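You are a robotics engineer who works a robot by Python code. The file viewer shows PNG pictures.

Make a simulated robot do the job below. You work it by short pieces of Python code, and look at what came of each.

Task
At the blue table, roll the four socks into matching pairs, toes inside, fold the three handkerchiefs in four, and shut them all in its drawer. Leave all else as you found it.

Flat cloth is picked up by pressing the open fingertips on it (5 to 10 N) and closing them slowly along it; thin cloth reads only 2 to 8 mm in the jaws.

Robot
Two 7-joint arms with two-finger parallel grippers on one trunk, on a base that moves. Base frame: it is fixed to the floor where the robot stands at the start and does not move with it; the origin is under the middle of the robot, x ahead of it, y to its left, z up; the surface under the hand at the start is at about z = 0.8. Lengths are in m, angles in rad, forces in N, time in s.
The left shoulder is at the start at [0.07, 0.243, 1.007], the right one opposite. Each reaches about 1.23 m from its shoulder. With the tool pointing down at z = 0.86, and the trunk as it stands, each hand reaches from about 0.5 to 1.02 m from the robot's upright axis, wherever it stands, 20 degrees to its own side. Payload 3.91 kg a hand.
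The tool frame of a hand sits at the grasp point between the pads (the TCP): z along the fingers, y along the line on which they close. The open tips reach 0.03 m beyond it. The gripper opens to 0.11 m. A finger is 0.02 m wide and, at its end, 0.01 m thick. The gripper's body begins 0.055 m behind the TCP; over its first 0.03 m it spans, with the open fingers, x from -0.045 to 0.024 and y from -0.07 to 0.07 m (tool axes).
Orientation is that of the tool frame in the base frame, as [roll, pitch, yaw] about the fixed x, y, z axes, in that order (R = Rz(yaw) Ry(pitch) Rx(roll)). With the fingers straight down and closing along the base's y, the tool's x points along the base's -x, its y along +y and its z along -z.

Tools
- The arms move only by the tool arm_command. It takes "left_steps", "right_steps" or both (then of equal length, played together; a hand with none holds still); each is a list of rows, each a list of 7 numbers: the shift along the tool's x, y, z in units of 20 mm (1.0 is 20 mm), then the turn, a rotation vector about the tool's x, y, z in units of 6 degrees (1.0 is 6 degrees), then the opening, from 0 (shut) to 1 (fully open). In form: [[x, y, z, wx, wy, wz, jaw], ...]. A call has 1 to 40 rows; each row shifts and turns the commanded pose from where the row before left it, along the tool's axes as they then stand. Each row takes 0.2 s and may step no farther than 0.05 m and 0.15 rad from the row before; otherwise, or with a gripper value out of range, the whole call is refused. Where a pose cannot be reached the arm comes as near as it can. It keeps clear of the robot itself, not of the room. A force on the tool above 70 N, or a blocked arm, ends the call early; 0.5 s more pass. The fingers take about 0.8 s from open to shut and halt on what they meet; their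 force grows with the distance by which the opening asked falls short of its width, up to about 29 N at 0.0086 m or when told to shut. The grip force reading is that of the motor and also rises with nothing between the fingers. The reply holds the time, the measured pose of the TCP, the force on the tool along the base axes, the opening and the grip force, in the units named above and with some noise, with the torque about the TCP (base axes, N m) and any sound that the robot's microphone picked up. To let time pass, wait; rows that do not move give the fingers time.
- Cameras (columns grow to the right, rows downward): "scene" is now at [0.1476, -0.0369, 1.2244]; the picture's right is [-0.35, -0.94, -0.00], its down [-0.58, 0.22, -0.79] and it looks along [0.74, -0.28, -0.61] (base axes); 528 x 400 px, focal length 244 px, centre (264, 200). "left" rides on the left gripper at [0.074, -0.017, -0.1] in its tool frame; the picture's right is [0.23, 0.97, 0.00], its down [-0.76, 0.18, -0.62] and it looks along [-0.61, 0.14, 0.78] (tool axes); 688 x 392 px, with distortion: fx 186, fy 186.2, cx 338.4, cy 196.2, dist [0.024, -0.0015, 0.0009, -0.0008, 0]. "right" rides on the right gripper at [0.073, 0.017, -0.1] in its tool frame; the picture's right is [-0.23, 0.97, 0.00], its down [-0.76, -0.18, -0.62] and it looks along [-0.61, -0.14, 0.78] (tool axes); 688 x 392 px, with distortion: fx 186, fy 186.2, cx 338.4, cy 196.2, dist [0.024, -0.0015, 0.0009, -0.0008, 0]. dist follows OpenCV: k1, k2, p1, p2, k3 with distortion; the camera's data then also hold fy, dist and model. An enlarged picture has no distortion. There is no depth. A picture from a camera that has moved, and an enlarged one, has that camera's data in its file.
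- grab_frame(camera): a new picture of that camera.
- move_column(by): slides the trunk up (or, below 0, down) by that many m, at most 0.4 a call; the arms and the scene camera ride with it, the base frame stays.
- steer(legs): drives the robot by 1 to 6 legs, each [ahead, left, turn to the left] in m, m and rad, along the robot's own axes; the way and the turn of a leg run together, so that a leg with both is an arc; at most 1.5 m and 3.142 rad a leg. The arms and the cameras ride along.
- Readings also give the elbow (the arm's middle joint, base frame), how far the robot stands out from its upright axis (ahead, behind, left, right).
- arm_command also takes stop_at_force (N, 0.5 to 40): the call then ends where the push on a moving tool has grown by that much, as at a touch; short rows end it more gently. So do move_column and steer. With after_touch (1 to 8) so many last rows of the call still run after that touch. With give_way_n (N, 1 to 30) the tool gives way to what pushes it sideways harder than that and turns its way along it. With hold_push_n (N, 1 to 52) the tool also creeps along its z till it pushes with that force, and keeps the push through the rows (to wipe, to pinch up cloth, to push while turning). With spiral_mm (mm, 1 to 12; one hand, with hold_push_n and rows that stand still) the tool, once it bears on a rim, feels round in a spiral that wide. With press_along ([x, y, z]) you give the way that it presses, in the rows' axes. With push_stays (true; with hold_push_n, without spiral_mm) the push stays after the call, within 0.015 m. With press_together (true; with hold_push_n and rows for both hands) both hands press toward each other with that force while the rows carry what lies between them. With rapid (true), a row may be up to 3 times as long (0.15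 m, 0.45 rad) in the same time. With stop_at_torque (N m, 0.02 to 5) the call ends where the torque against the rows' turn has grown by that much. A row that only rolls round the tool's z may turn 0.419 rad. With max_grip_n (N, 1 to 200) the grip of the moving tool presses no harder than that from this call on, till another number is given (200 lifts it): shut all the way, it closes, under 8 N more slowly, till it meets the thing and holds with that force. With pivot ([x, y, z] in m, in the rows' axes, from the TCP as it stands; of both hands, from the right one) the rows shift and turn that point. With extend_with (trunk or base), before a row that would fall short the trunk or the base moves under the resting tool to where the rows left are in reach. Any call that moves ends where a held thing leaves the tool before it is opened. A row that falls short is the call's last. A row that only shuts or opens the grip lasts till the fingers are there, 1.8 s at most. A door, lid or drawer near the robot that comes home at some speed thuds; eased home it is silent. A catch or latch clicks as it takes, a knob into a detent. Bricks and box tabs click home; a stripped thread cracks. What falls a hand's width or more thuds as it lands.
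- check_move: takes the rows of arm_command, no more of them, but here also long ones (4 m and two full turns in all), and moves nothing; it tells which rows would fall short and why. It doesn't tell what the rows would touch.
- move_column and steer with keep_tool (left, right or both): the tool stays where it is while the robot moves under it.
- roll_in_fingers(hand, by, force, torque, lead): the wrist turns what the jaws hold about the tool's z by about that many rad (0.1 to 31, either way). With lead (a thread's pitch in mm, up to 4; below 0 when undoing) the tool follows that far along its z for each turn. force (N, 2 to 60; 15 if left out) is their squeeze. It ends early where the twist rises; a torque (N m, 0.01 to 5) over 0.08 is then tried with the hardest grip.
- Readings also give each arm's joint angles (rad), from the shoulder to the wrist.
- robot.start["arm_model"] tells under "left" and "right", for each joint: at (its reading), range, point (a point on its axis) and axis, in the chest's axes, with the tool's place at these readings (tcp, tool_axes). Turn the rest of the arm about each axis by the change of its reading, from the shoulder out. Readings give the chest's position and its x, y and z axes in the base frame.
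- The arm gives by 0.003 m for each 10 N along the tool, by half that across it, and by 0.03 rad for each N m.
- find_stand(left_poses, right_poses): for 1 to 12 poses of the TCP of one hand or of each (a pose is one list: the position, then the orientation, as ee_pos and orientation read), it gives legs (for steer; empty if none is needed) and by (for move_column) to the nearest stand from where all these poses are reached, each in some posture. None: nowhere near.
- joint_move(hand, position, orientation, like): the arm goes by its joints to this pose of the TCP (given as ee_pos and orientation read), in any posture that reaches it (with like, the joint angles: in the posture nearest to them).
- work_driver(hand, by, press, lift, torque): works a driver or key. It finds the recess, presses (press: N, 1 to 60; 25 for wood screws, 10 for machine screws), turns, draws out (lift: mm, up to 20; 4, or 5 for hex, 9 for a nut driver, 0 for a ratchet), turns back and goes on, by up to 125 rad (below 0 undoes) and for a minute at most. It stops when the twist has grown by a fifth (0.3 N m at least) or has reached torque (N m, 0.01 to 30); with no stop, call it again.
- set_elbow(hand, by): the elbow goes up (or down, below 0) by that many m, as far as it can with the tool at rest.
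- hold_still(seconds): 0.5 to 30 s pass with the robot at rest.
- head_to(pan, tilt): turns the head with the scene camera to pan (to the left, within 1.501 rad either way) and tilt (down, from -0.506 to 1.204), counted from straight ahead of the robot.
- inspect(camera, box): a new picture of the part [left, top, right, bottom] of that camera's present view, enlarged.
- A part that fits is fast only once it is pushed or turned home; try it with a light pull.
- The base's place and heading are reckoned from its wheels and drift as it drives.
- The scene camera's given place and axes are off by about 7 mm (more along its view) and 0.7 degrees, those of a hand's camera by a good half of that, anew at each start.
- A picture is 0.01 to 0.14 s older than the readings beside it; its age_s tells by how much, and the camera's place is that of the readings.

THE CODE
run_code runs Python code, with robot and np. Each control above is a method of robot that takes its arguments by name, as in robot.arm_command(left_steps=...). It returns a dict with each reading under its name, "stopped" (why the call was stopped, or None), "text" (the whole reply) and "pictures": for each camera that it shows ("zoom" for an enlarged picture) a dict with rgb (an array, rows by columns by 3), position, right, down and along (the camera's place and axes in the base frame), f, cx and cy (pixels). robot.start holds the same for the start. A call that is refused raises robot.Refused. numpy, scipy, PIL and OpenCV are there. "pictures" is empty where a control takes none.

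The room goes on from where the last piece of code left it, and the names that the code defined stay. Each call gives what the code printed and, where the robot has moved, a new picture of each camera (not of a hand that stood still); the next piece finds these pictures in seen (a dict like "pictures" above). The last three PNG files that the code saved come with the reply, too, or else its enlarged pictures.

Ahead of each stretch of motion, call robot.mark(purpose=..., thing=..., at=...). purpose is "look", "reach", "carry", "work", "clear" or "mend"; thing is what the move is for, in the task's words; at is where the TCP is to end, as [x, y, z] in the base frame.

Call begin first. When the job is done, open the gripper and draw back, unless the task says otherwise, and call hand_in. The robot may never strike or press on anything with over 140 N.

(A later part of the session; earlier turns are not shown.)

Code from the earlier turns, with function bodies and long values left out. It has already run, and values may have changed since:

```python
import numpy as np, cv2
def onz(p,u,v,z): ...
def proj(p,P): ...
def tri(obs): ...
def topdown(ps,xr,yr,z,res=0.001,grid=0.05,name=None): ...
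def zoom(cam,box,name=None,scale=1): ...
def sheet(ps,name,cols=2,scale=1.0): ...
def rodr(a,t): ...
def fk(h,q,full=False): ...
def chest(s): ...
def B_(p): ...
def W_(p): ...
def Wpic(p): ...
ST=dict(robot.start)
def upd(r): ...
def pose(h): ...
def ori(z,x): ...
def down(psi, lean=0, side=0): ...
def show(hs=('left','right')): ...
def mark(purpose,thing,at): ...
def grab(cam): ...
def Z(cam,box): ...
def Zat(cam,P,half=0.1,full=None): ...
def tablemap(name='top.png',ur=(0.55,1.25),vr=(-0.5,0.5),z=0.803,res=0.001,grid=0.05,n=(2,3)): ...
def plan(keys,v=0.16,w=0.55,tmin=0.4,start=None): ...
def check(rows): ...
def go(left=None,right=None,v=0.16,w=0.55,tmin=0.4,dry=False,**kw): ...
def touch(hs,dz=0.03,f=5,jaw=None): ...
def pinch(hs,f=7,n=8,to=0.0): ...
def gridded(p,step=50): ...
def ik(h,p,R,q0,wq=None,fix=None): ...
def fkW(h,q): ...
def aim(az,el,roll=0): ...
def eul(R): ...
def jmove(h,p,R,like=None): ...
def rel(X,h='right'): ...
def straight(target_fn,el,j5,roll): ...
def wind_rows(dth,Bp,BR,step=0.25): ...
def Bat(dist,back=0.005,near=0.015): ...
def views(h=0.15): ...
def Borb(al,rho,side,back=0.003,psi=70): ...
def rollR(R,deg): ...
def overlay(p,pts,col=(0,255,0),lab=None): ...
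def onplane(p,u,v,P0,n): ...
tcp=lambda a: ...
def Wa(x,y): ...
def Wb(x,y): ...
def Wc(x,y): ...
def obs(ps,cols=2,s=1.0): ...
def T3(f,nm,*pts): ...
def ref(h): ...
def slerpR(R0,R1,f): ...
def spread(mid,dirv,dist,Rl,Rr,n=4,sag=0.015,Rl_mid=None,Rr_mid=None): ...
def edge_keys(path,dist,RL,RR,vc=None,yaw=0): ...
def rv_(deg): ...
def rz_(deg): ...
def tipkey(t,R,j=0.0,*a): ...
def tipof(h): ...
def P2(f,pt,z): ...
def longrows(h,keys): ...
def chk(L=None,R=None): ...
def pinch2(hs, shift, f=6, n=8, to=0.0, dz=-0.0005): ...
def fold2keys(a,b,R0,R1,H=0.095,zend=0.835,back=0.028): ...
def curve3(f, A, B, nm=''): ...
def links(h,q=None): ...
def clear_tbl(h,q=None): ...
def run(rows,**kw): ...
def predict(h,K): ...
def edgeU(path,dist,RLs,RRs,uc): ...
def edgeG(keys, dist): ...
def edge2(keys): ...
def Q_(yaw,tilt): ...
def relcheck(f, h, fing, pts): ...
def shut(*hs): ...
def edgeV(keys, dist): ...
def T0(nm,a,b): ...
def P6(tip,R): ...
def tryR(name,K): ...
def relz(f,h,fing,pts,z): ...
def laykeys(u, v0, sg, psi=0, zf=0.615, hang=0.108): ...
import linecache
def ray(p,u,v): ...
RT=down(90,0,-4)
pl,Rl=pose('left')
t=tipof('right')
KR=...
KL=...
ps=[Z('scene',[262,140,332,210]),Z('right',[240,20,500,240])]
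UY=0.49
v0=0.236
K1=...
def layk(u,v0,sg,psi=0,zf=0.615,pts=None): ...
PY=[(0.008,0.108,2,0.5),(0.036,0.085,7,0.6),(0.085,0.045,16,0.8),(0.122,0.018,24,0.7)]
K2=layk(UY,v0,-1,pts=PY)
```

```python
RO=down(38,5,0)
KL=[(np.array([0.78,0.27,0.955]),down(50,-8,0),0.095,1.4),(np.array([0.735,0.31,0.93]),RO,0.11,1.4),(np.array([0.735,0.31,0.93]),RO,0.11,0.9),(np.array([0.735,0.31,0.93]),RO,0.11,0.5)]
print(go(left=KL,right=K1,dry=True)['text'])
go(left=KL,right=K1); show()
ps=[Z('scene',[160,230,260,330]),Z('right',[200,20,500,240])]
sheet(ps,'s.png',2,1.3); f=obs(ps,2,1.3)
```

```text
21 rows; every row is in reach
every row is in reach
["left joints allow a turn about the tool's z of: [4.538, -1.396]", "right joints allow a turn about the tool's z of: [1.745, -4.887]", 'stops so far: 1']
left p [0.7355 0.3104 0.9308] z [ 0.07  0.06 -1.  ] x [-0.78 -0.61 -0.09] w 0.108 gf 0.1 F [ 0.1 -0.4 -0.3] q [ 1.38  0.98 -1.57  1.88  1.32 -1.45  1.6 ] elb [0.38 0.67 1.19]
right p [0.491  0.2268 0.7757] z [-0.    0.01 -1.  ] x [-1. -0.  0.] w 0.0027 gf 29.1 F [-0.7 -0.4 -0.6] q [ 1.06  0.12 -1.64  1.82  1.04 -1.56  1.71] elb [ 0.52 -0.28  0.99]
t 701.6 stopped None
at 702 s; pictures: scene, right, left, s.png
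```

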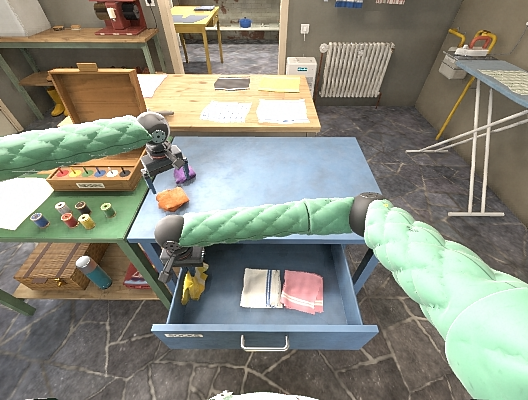

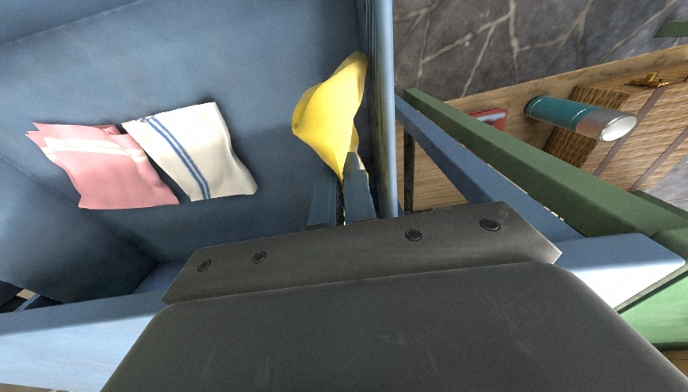

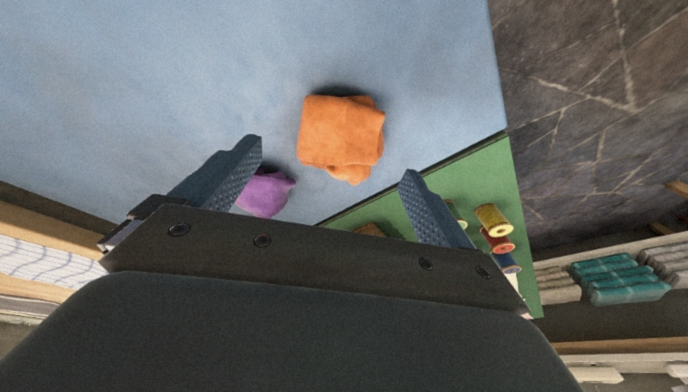

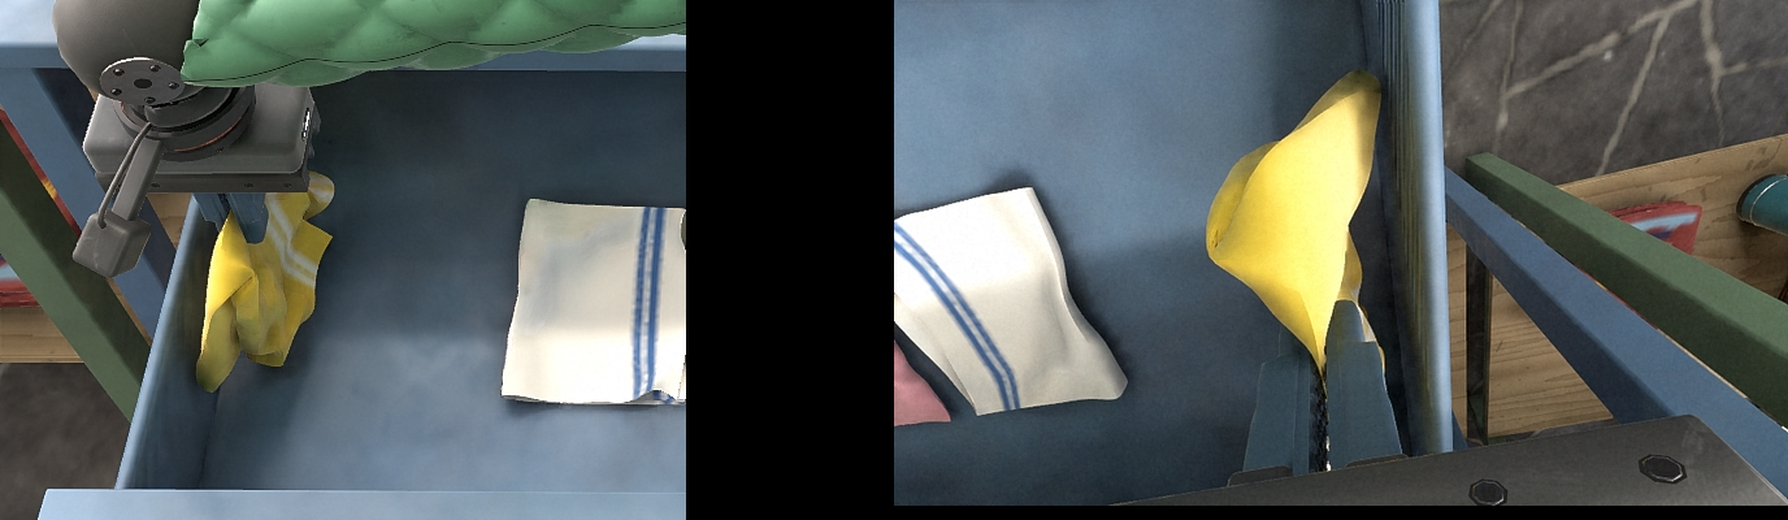

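```python
ps=[Z('scene',[172,259,220,307]),Z('right',[280,40,390,190])]
sheet(ps,'s.png',2,1.3); f=obs(ps,2,1.3)
im=ps[0]['rgb'].astype(float); im=np.clip((im/255)**0.6*255,0,255).astype(np.uint8)
from PIL import Image
Image.fromarray(im).resize((im.shape[1]*2,im.shape[0]*2),Image.LANCZOS).save('t.png')
```

```text
at 702 s; pictures: s.png, t.png
```

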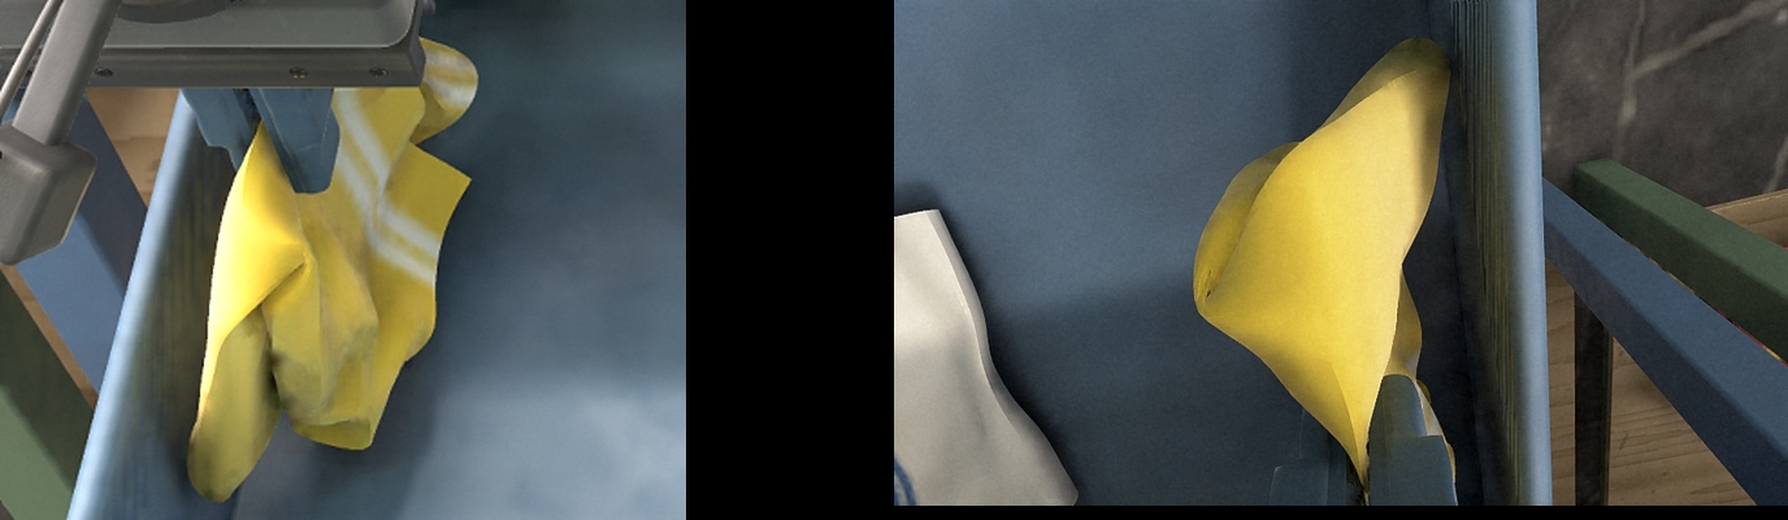

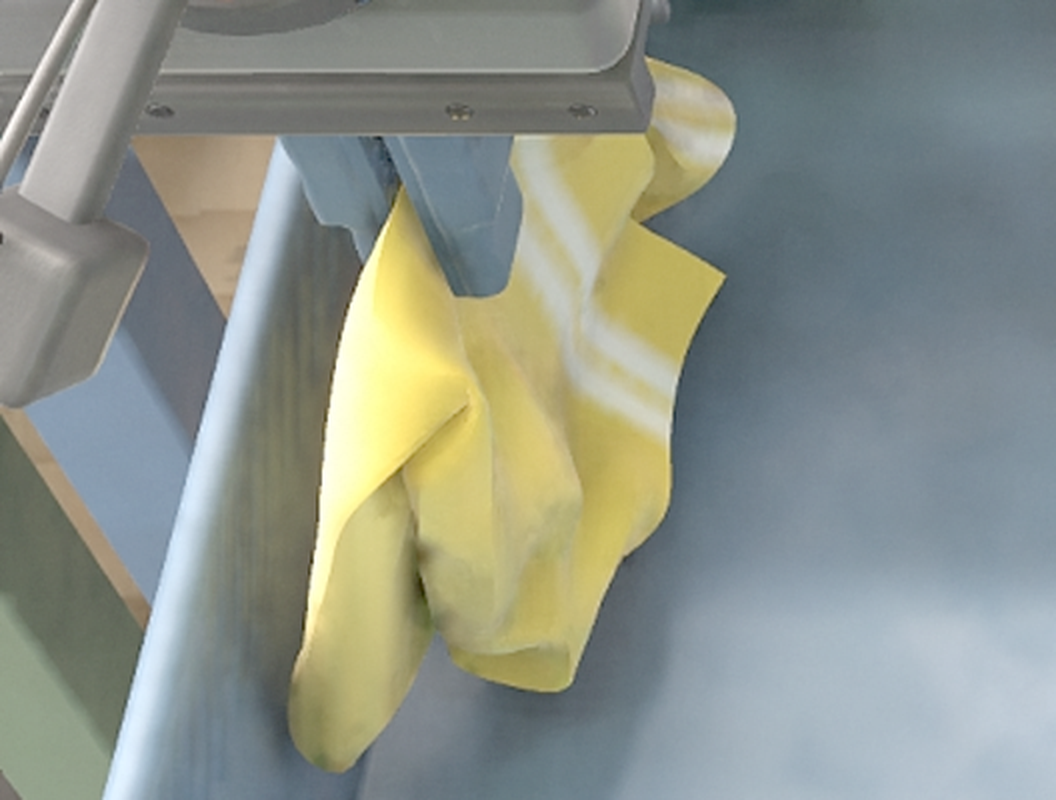

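```python
for n,pt,us in [('Q4 corner',(470,180),(0.53,0.545,0.56)),('Q4 kink',(412,143),(0.53,0.545,0.56)),('Q3 bulge',(478,75),(0.56,0.575,0.59)),('Q34 end',(365,448),(0.44,0.455,0.47)),('Q12 end',(215,500),(0.42,0.435,0.45)),('C',(303,262),(0.44,0.45)),('tipR',(315,193),(0.48,0.49))]:
    pic,x,y=f(pt)[0]
    print(n,[np.round(onplane(pic,x,y,np.array([u,0,0]),np.array([1.,0,0])),3) for u in us])
T3(f,'Q12 end',(215,500),(1420,40)); T3(f,'C',(303,262),(1205,300)); print(tipof('right'))
```

```text
Q4 corner [array([0.53 , 0.194, 0.66 ]), array([0.545, 0.201, 0.63 ]), array([0.56 , 0.208, 0.6  ])]
Q4 kink [array([0.53 , 0.208, 0.686]), array([0.545, 0.216, 0.656]), array([0.56 , 0.223, 0.627])]
Q3 bulge [array([0.56 , 0.194, 0.674]), array([0.575, 0.2  , 0.646]), array([0.59 , 0.207, 0.619])]
Q34 end [array([0.44 , 0.209, 0.671]), array([0.455, 0.219, 0.633]), array([0.47 , 0.229, 0.595])]
Q12 end [array([0.42 , 0.246, 0.685]), array([0.435, 0.259, 0.645]), array([0.45 , 0.271, 0.605])]
C [array([0.44 , 0.202, 0.795]), array([0.45 , 0.208, 0.774])]
tipR [array([0.48 , 0.215, 0.753]), array([0.49 , 0.221, 0.733])]
Q12 end [0.4277 0.2585 0.6576] [4.6 4.6]
C [0.4504 0.2108 0.7668] [2.6 2.6]
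[0.49090796 0.22701336 0.74570053]
at 702 s; pictures: none, as the robot has not moved
```

```python
PY=[(0.0,0.104,1,0.5),(0.020,0.076,5,0.6),(0.062,0.046,13,0.7),(0.104,0.024,21,0.7),(0.132,0.018,24,0.6)]
K2=layk(0.497,0.238,-1,pts=PY)
mark('carry','yellow handkerchief',(0.497,0.094,0.66))
go(right=K2); show()
ps=[Z('scene',[170,230,300,330]),Z('right',[240,0,600,240])]
sheet(ps,'s.png',2,1.3); f=obs(ps,2,1.3)
```

```text
["right joints allow a turn about the tool's z of: [2.443, -5.585]", 'stops so far: 1']
left p [0.7356 0.3096 0.9307] z [ 0.07  0.05 -1.  ] x [-0.78 -0.62 -0.09] w 0.108 gf 0.1 F [ 0.3 -0.5 -0.1] q [ 1.38  0.98 -1.57  1.88  1.32 -1.45  1.59] elb [0.38 0.67 1.19]
right p [0.4966 0.0922 0.6606] z [ 0.    0.4  -0.92] x [-1. -0. -0.] w 0.0027 gf 29.0 F [-0.2 -0.4 -0.6] q [ 0.87  0.5  -1.64  1.92  0.87 -1.01  1.48] elb [ 0.42 -0.47  0.94]
t 705.6 stopped None
at 706 s; pictures: scene, right, s.png
```

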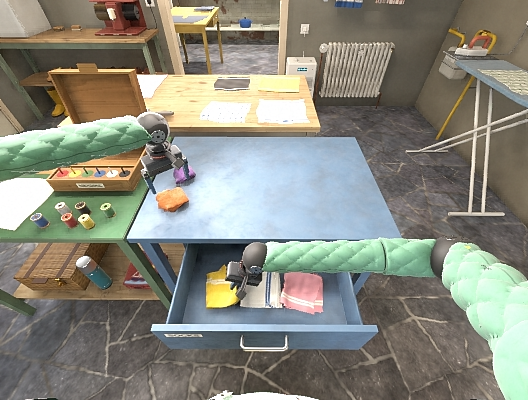

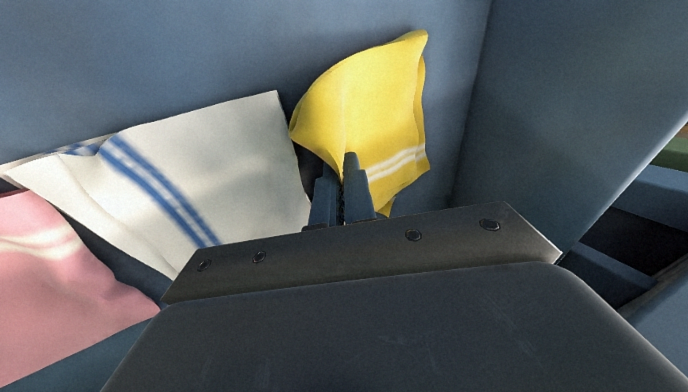

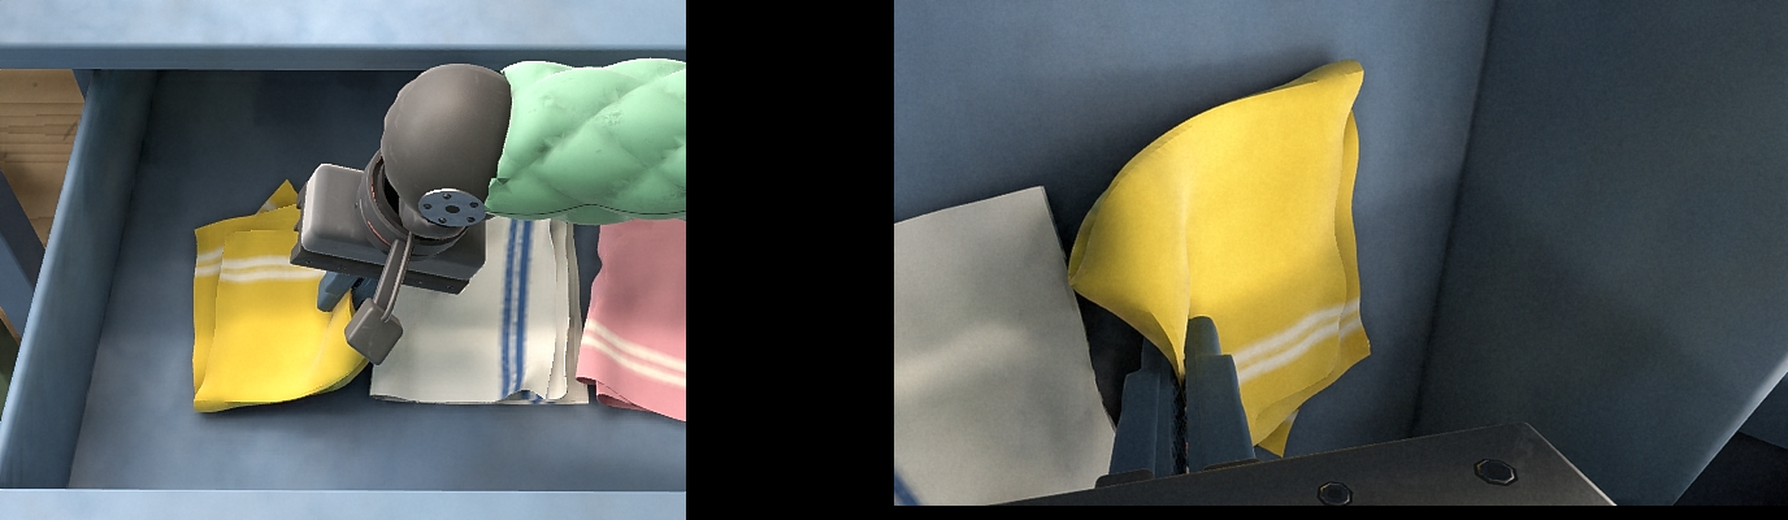

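```python
ks=sorted([k for k in linecache.cache if k.startswith('code') and k[4:].isdigit()],key=lambda k:int(k[4:]))
print(len(ks),ks[:3],ks[-3:])
import re
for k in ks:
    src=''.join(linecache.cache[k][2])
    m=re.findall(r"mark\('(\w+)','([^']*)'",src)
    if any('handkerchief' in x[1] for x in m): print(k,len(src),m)
```

```text
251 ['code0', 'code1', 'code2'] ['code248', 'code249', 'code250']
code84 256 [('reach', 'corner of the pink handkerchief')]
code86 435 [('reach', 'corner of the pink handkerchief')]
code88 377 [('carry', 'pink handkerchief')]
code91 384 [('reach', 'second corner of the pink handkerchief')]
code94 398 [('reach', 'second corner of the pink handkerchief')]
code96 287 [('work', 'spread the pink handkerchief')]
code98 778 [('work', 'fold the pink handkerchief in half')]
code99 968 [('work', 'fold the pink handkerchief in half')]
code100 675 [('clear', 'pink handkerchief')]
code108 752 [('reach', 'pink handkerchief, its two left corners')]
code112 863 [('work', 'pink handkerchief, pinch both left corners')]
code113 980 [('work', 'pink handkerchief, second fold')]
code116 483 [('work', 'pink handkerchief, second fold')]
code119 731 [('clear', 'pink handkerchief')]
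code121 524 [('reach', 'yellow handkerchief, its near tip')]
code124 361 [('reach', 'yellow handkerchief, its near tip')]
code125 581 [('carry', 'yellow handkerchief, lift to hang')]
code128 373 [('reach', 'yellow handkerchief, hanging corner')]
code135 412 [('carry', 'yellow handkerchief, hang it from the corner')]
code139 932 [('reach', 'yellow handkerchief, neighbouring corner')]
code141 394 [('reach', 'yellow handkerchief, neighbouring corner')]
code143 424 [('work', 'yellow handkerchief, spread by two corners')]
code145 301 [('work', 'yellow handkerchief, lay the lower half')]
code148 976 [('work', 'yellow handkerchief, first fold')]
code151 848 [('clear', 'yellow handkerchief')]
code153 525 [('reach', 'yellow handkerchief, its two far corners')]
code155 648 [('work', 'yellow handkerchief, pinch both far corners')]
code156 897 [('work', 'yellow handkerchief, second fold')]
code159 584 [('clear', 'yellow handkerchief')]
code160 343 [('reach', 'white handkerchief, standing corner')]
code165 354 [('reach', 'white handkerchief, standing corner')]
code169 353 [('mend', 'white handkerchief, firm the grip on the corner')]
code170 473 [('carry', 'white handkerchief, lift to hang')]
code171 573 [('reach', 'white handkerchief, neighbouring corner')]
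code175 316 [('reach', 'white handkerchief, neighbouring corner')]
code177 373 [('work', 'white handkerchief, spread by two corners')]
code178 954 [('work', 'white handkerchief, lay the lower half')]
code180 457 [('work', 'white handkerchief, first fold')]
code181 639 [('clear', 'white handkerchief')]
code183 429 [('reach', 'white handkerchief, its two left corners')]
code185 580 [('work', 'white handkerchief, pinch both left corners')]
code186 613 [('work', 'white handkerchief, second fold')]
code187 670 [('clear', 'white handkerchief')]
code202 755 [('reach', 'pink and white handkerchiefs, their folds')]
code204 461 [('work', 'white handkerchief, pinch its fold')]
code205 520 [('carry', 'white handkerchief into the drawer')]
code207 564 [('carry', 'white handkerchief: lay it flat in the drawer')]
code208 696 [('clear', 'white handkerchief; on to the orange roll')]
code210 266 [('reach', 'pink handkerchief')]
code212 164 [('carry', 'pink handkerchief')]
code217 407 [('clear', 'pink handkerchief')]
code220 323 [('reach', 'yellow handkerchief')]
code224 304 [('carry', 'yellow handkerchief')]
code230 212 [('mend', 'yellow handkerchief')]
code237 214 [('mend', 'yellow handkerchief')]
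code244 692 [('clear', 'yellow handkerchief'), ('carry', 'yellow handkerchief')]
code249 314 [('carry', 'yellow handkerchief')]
at 706 s; pictures: none, as the robot has not moved
```

```python
KR=[tipkey((0.497,0.135,0.69),down(0,0,-14),0,0.6),tipkey((0.49,0.155,0.80),down(0,0,-3),0,0.8),tipkey((0.51,0.13,0.95),down(12,0,0),0,1.0),
    tipkey((0.66,0.0,1.08),down(52,0,0),0,1.4),tipkey((0.80,-0.10,1.16),down(90,0,0),0,1.4)]
pl,Rl=pose('left')
KL=[(pl,Rl,0.108,0.6),(pl,Rl,0.108,0.8),(pl+[0.02,0,0.015],down(44,-4,0),0.09,1.0),(np.array([0.79,0.23,1.02]),down(68,-38,0),0.06,1.4),(np.array([0.815,0.115,1.08]),down(90,-72,0),0.035,1.4)]
predict('left',KL[2:]); predict('right',KR); print(go(left=KL,right=KR,dry=True)['text'])
mark('mend','yellow handkerchief, fold it anew',(0.80,-0.10,1.19))
go(left=KL,right=KR); show()
ps=[Z('left',[220,0,480,200]),Zat('scene',[0.80,-0.07,1.11],0.12),Z('right',[240,20,500,240])]
sheet(ps,'s.png',2,1.3); f=obs(ps,2,1.3)
```

```text
left [ 1.38  0.96 -1.53  1.77  1.5  -1.48  1.59] [0.39 0.66 1.19] (0.342, 0.342)
left [ 1.32  0.88 -1.34  1.59  2.03 -1.4   1.84] [0.42 0.64 1.17] (0.366, 0.37)
left [ 1.13  0.82 -1.14  1.65  2.33 -0.91  1.99] [0.42 0.61 1.1 ] (0.304, 0.315)
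right [ 0.96  0.38 -1.64  1.94  0.92 -1.26  1.59] [ 0.47 -0.41  0.96] (0.143, 0.143)
right [ 1.11  0.27 -1.6   2.    1.09 -1.56  1.72] [ 0.53 -0.35  1.02] (0.206, 0.229)
right [ 1.29  0.29 -1.47  2.08  1.33 -1.71  1.55] [ 0.56 -0.36  1.11] (0.306, 0.315)
right [ 1.44  0.51 -1.32  1.95  1.52 -1.78  0.5 ] [ 0.54 -0.47  1.2 ] (0.4, 0.404)
right [ 1.53  0.56 -1.27  1.64  1.55 -1.84 -0.5 ] [ 0.53 -0.5   1.25] (0.452, 0.455)
26 rows; every row is in reach
every row is in reach
["left joints allow a turn about the tool's z of: [5.236, -1.396]", "right joints allow a turn about the tool's z of: [3.491, -2.443]", 'stops so far: 1']
left p [0.8148 0.1148 1.0796] z [-0.   -0.95 -0.31] x [ 0.   -0.31  0.95] w 0.0347 gf 0.0 F [-0.2 -0.9 -0.6] q [ 1.13  0.82 -1.14  1.65  2.34 -0.92  1.98] elb [0.42 0.61 1.1 ]
right p [ 0.7994 -0.1018  1.189 ] z [-0. -0. -1.] x [-0.01 -1.    0.  ] w 0.0027 gf 28.9 F [-0.7 -0.5 -1.1] q [ 1.6   0.58 -1.36  1.65  1.6  -1.79 -0.49] elb [ 0.52 -0.51  1.28]
t 712.0 stopped None
at 712 s; pictures: scene, right, left, s.png
```

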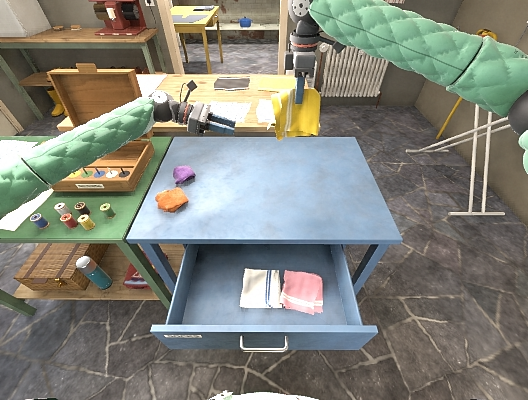

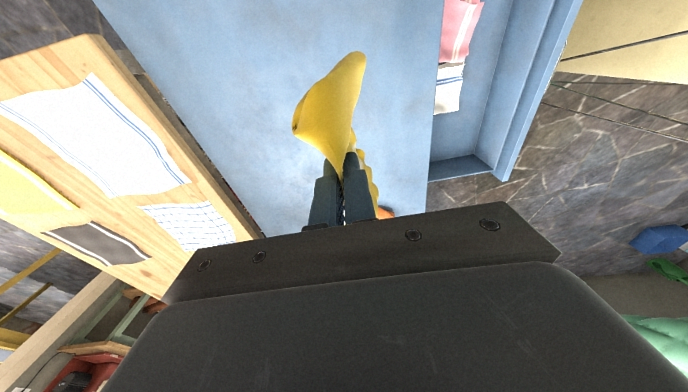

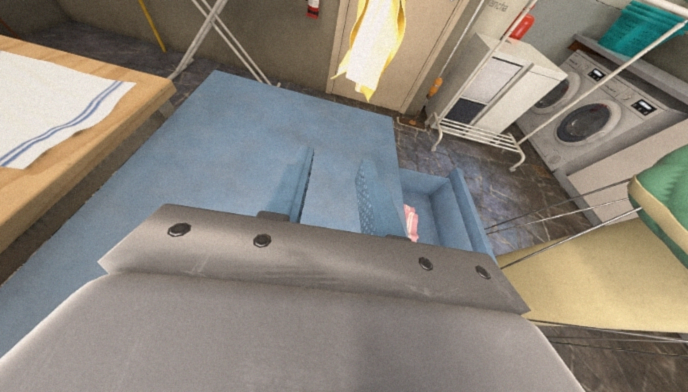

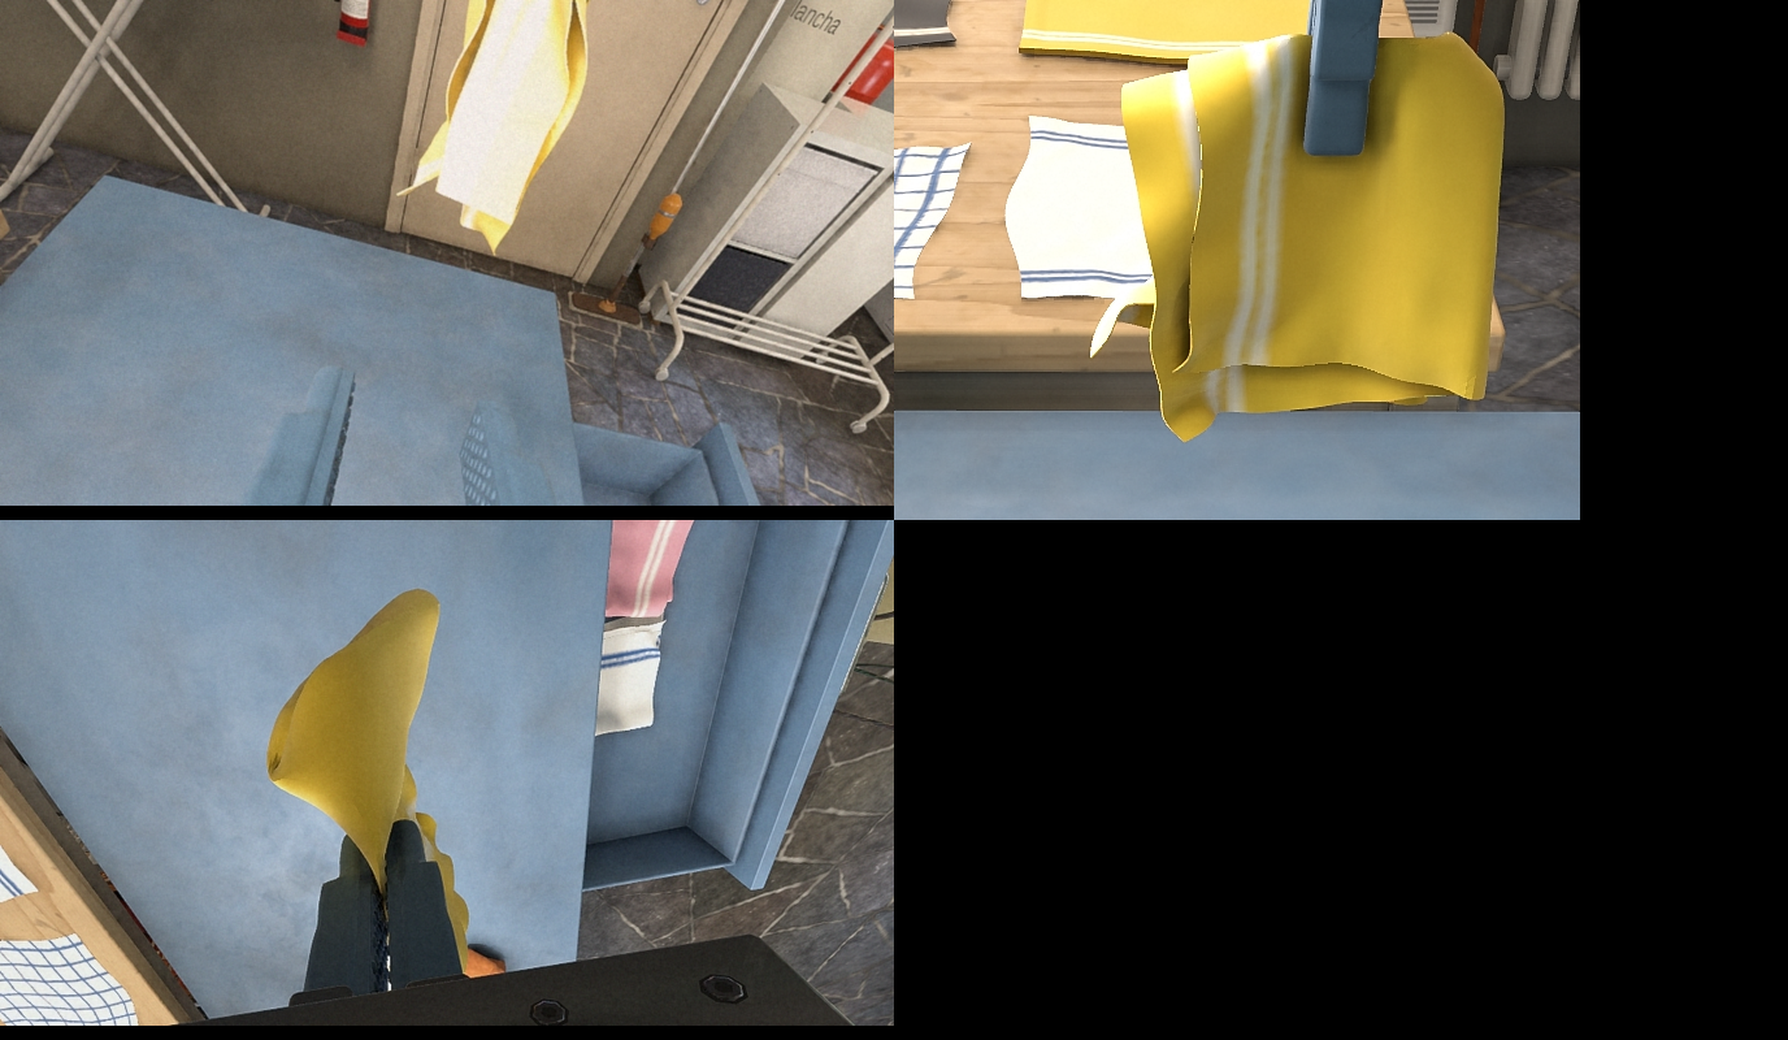

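```python
ps=[Z('left',[320,30,420,110]),Z('scene',[264,100,304,144])]
sheet(ps,'s.png',2,1.3); f=obs(ps,2,1.3)
```

```text
at 712 s; pictures: s.png
```

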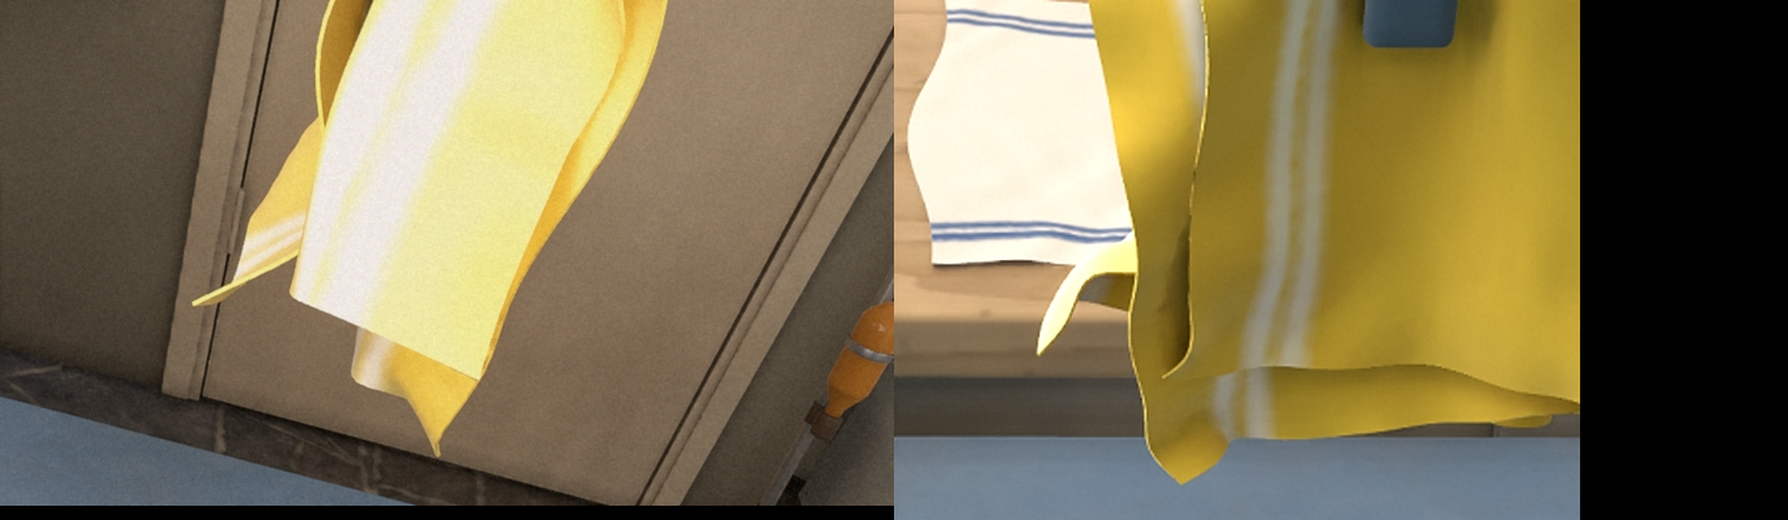

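```python
T3(f,'Q3 corner',(478,378),(1038,353))
T3(f,'Q3 curl',(293,295),(1085,285))
T3(f,'Q2 corner',(438,455),(1182,484))
T3(f,'Q2 edge',(470,400),(1150,448))
T3(f,'Q2 hem',(404,398),(1222,458))
T3(f,'Q2 hem2',(356,383),(1240,437))
T3(f,'Q1 corner',(495,345),(1163,377))
print(tipof('right'),tipof('left'))
```

```text
Q3 corner [ 0.7847 -0.0168  1.083 ] [3.6 3.6]
Q3 curl [ 0.817  -0.0289  1.083 ] [2.8 2.8]
Q2 corner [ 0.7782 -0.0543  1.0489] [3.6 3.6]
Q2 edge [ 0.7767 -0.0464  1.0629] [5.7 5.7]
Q2 hem [ 0.7865 -0.0651  1.0522] [4.2 4.2]
Q2 hem2 [ 0.7968 -0.0701  1.051 ] [3.3 3.3]
Q1 corner [ 0.7783 -0.047   1.0775] [1.2 1.2]
[ 0.79942991 -0.1018179   1.15900006] [0.81465664 0.08630395 1.07016901]
at 712 s; pictures: none, as the robot has not moved
```

```python
Rg=down(122,-85,0); z=Rg[:,2]; print(np.round(Rg,2))
Pc=np.array([0.778,-0.054,1.049])
tg=Pc+0.021*z+np.array([0.002,0.001,0.007])
KL=[tipkey(tg-0.10*z+[0.012,0.008,0.0],down(108,-80,0),0.032,0.9),tipkey(tg-0.045*z,Rg,0.03,0.8)]
predict('left',KL+[tipkey(tg,Rg,0.03),tipkey((0.85,0.06,1.15),down(110,-45),0),tipkey((0.88,0.10,1.27),down(95,-15),0)])
go(left=KL); show()
ps=[Z('left',[270,60,430,200]),Z('scene',[258,104,304,150])]
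sheet(ps,'s.png',2,1.3); f=obs(ps,2,1.3)
```

```text
[[ 0.05 -0.85  0.53]
 [-0.07 -0.53 -0.84]
 [ 1.    0.   -0.09]]
left [ 1.16  0.91 -1.35  1.97  2.17 -0.27  2.24] [0.4  0.65 1.12] (0.307, 0.307)
left [ 1.43  0.81 -1.75  2.02  2.48  0.26  2.05] [0.46 0.61 1.19] (0.283, 0.283)
left [ 1.44  0.72 -1.75  1.95  2.5   0.28  2.05] [0.49 0.57 1.19] (0.279, 0.279)
left [ 2.1   0.67 -2.2   1.73  2.42 -0.54  2.47] [0.45 0.55 1.46] (0.513, 0.513)
left [ 2.25  0.45 -2.24  1.4   2.42 -1.22  2.3 ] [0.46 0.45 1.55] (0.69, 0.69)
["left joints allow a turn about the tool's z of: [5.934, -1.396]", 'stops so far: 1']
left p [ 0.752  -0.0077  1.0608] z [ 0.53 -0.84 -0.08] x [ 0.04 -0.07  1.  ] w 0.0318 gf 0.1 F [ 0.1 -1.3  0.3] q [ 1.57  0.78 -1.92  2.02  2.27  0.35  2.33] elb [0.46 0.59 1.24]
right p [ 0.7993 -0.1021  1.1891] z [-0.  0. -1.] x [-0.01 -1.   -0.  ] w 0.0027 gf 29.2 F [-0.7 -0.4 -0.9] q [ 1.6   0.58 -1.36  1.65  1.6  -1.79 -0.49] elb [ 0.52 -0.51  1.28]
t 714.5 stopped None
at 714 s; pictures: scene, left, s.png
```

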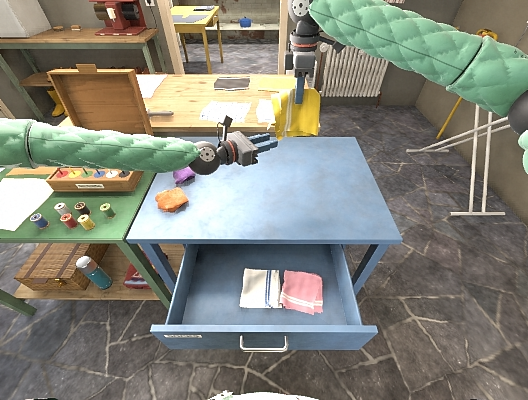

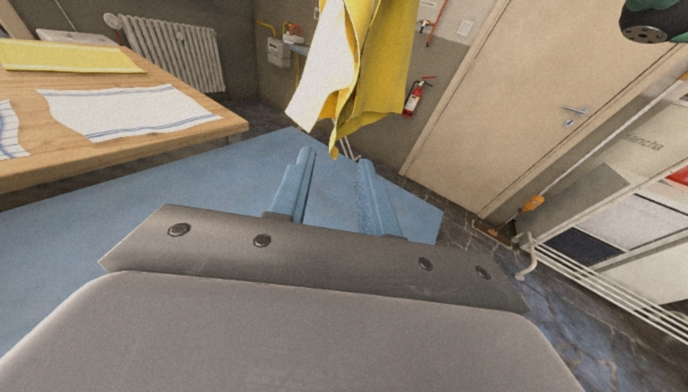

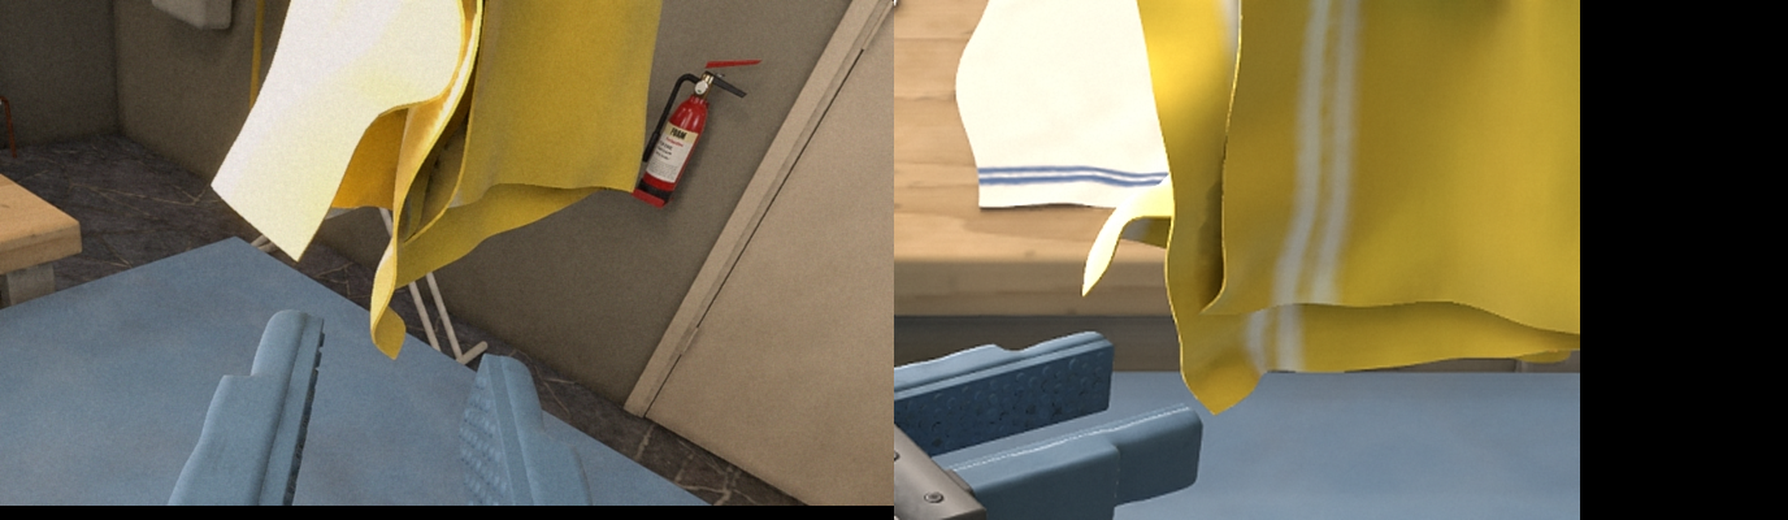

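```python
Pc=T3(f,'Q2 corner',(395,358),(1215,414)); Pe=T3(f,'Q2 edge',(372,320),(1182,372))
P1=T3(f,'Q1 corner',(409,240),(1203,314))
Ff=T3(f,'far fing',(324,320),(1112,341)); Fn=T3(f,'near fing',(483,355),(1188,407))
p,R=pose('left'); t=tipof('left'); off=(Ff+Fn)/2-(t+0.01*R[:,0]); print('off',np.round(off,4))
for P in (Pc,Pe,P1): print(np.round(R.T@(P-off-t),4))
```

```text
Q2 corner [ 0.7822 -0.0534  1.0473] [3.2 3.2]
Q2 edge [ 0.7856 -0.0442  1.0591] [4. 4.]
Q1 corner [ 0.7829 -0.0485  1.0786] [4.3 4.3]
far fing [ 0.7865 -0.0249  1.0668] [2.9 2.9]
near fing [ 0.7572 -0.0444  1.0655] [3.3 3.3]
off [ 0.0035 -0.001  -0.0021]
[-0.007   0.0012  0.0229]
[ 0.0042 -0.0066  0.0159]
[ 0.0239 -0.002   0.0165]
at 714 s; pictures: none, as the robot has not moved
```

```python
tg=t+R@np.array([0.002,-0.003,0.042])
go(left=[tipkey(tg,R,0.026,0.8)]); shut('left'); show()
ps=[Z('left',[270,60,430,200]),Z('scene',[258,104,304,150])]
sheet(ps,'s.png',2,1.3); f=obs(ps,2,1.3)
```

```text
["left joints allow a turn about the tool's z of: [5.934, -1.396]", 'stops so far: 1']
["left joints allow a turn about the tool's z of: [5.934, -1.396]", 'stops so far: 1']
left p [ 0.777  -0.0422  1.059 ] z [ 0.53 -0.84 -0.09] x [ 0.05 -0.07  1.  ] w 0.0018 gf 29.1 F [-0.2 -1.1  0.4] q [ 1.57  0.7  -1.91  1.95  2.3   0.35  2.33] elb [0.49 0.56 1.24]
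right p [ 0.7995 -0.1026  1.189 ] z [-0.  0. -1.] x [-0.01 -1.   -0.  ] w 0.0027 gf 29.0 F [-0.4 -0.6 -0.9] q [ 1.6   0.58 -1.36  1.65  1.6  -1.79 -0.49] elb [ 0.52 -0.51  1.28]
t 716.4 stopped None
at 717 s; pictures: scene, left, s.png
```

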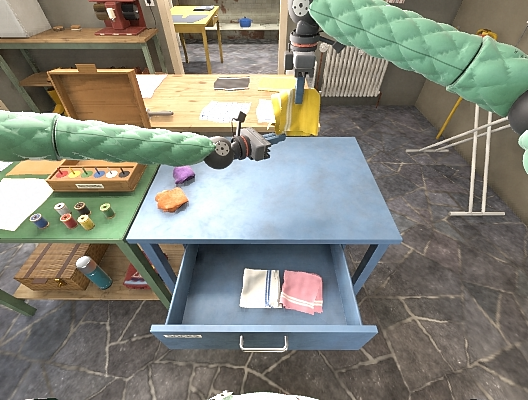

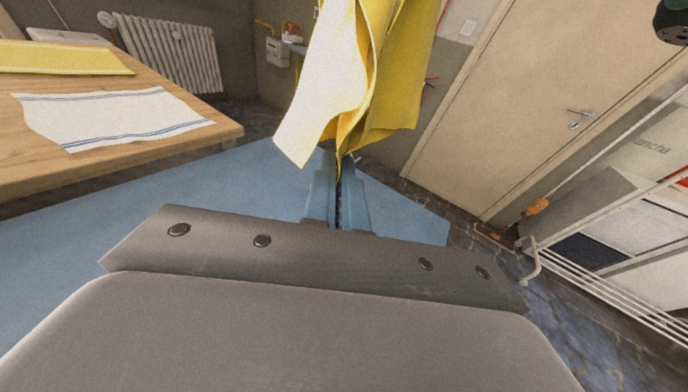

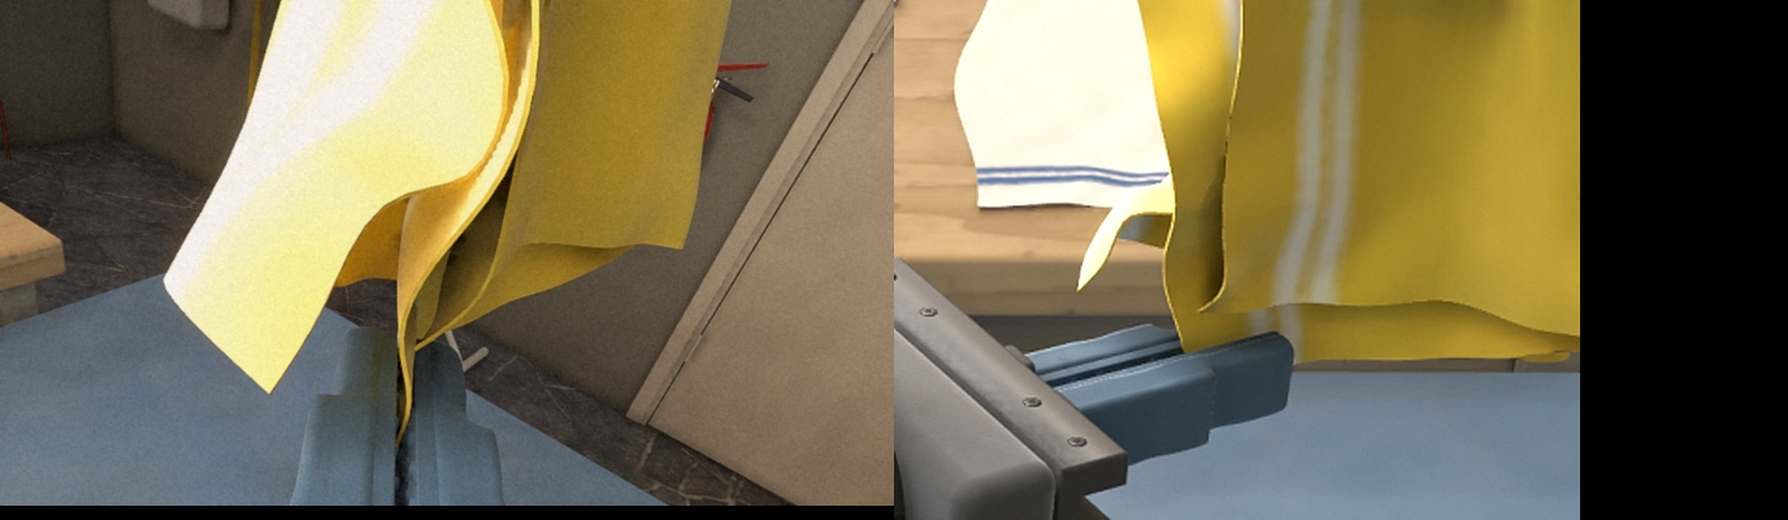

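```python
pr,Rr=pose('right')
KL=[tipkey((0.795,-0.052,1.062),down(116,-83,0),0,0.7),tipkey((0.80,-0.01,1.09),down(102,-76,0),0,0.8),tipkey((0.835,0.045,1.17),down(94,-50,0),0,1.1),tipkey((0.87,0.08,1.27),down(90,-18,0),0,1.3)]
KR=[(pr+[0,-0.003,0.006],Rr,0.03,0.7),(pr+[0.005,-0.06,0.03],down(90,8,0),0.03,0.8),tipkey((0.83,-0.17,1.14),down(90,34,0),0.03,1.1),tipkey((0.86,-0.12,1.07),down(90,64,0),0.028,1.3)]
predict('left',KL); predict('right',KR); print(go(left=KL,right=KR,dry=True)['text'])
```

```text
left [ 1.43  0.76 -1.71  1.91  2.2   0.09  2.34] [0.47 0.59 1.19] (0.295, 0.295)
left [ 1.34  0.81 -1.47  1.82  2.38 -0.41  2.1 ] [0.45 0.61 1.17] (0.35, 0.35)
left [ 1.7   0.76 -1.64  1.65  2.24 -0.9   2.34] [0.48 0.59 1.31] (0.512, 0.51)
left [ 1.99  0.56 -1.79  1.41  2.12 -1.4   2.39] [0.5  0.5  1.44] (0.656, 0.646)
right [ 1.6   0.58 -1.35  1.65  1.61 -1.79 -0.5 ] [ 0.52 -0.51  1.28] (0.481, 0.483)
right [ 1.58  0.69 -1.28  1.66  1.67 -1.74 -0.59] [ 0.49 -0.56  1.27] (0.476, 0.48)
right [ 1.36  0.78 -1.13  1.62  1.84 -1.43 -0.76] [ 0.45 -0.6   1.19] (0.397, 0.41)
right [ 1.06  0.71 -0.92  1.52  2.08 -1.15 -1.04] [ 0.44 -0.57  1.07] (0.277, 0.294)
20 rows; every row is in reach
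every row is in reach
at 717 s; pictures: scene
```

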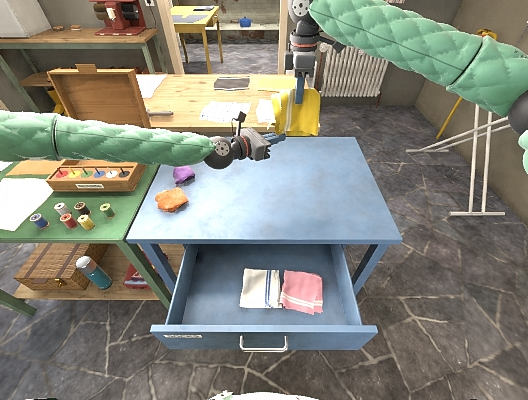

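```python
mark('mend','yellow handkerchief, hang it from one corner',(0.87,0.09,1.30))
go(left=KL,right=KR); r=robot.hold_still(seconds=1.0); upd(r); show()
ps=[Zat('scene',[0.87,0.08,1.08],0.2),Zat('right',[0.87,0.08,1.05],0.18),Zat('left',[0.87,0.08,1.1],0.12),grab('right')]
sheet(ps,'s.png',2,1.3); f=obs(ps,2,1.3)
```

```text
["left joints allow a turn about the tool's z of: [5.411, -0.524]", "right joints allow a turn about the tool's z of: [4.363, -1.92]", 'stops so far: 1']
left p [0.869  0.0893 1.2985] z [-0.   -0.31 -0.95] x [ 0.   -0.95  0.31] w 0.0018 gf 29.6 F [ 0.2 -0.5 -0.6] q [ 1.83  0.57 -1.53  1.42  1.95 -1.53  2.46] elb [0.51 0.5  1.38]
right p [ 0.8599 -0.1458  1.0837] z [-0.    0.9  -0.44] x [ 0.   -0.44 -0.9 ] w 0.0274 gf 0.0 F [-0.7 -0.5 -0.8] q [ 1.08  0.72 -0.96  1.52  2.1  -1.13 -1.04] elb [ 0.44 -0.58  1.07]
t 723.0 stopped None
at 725 s; pictures: scene, right, left, s.png
```

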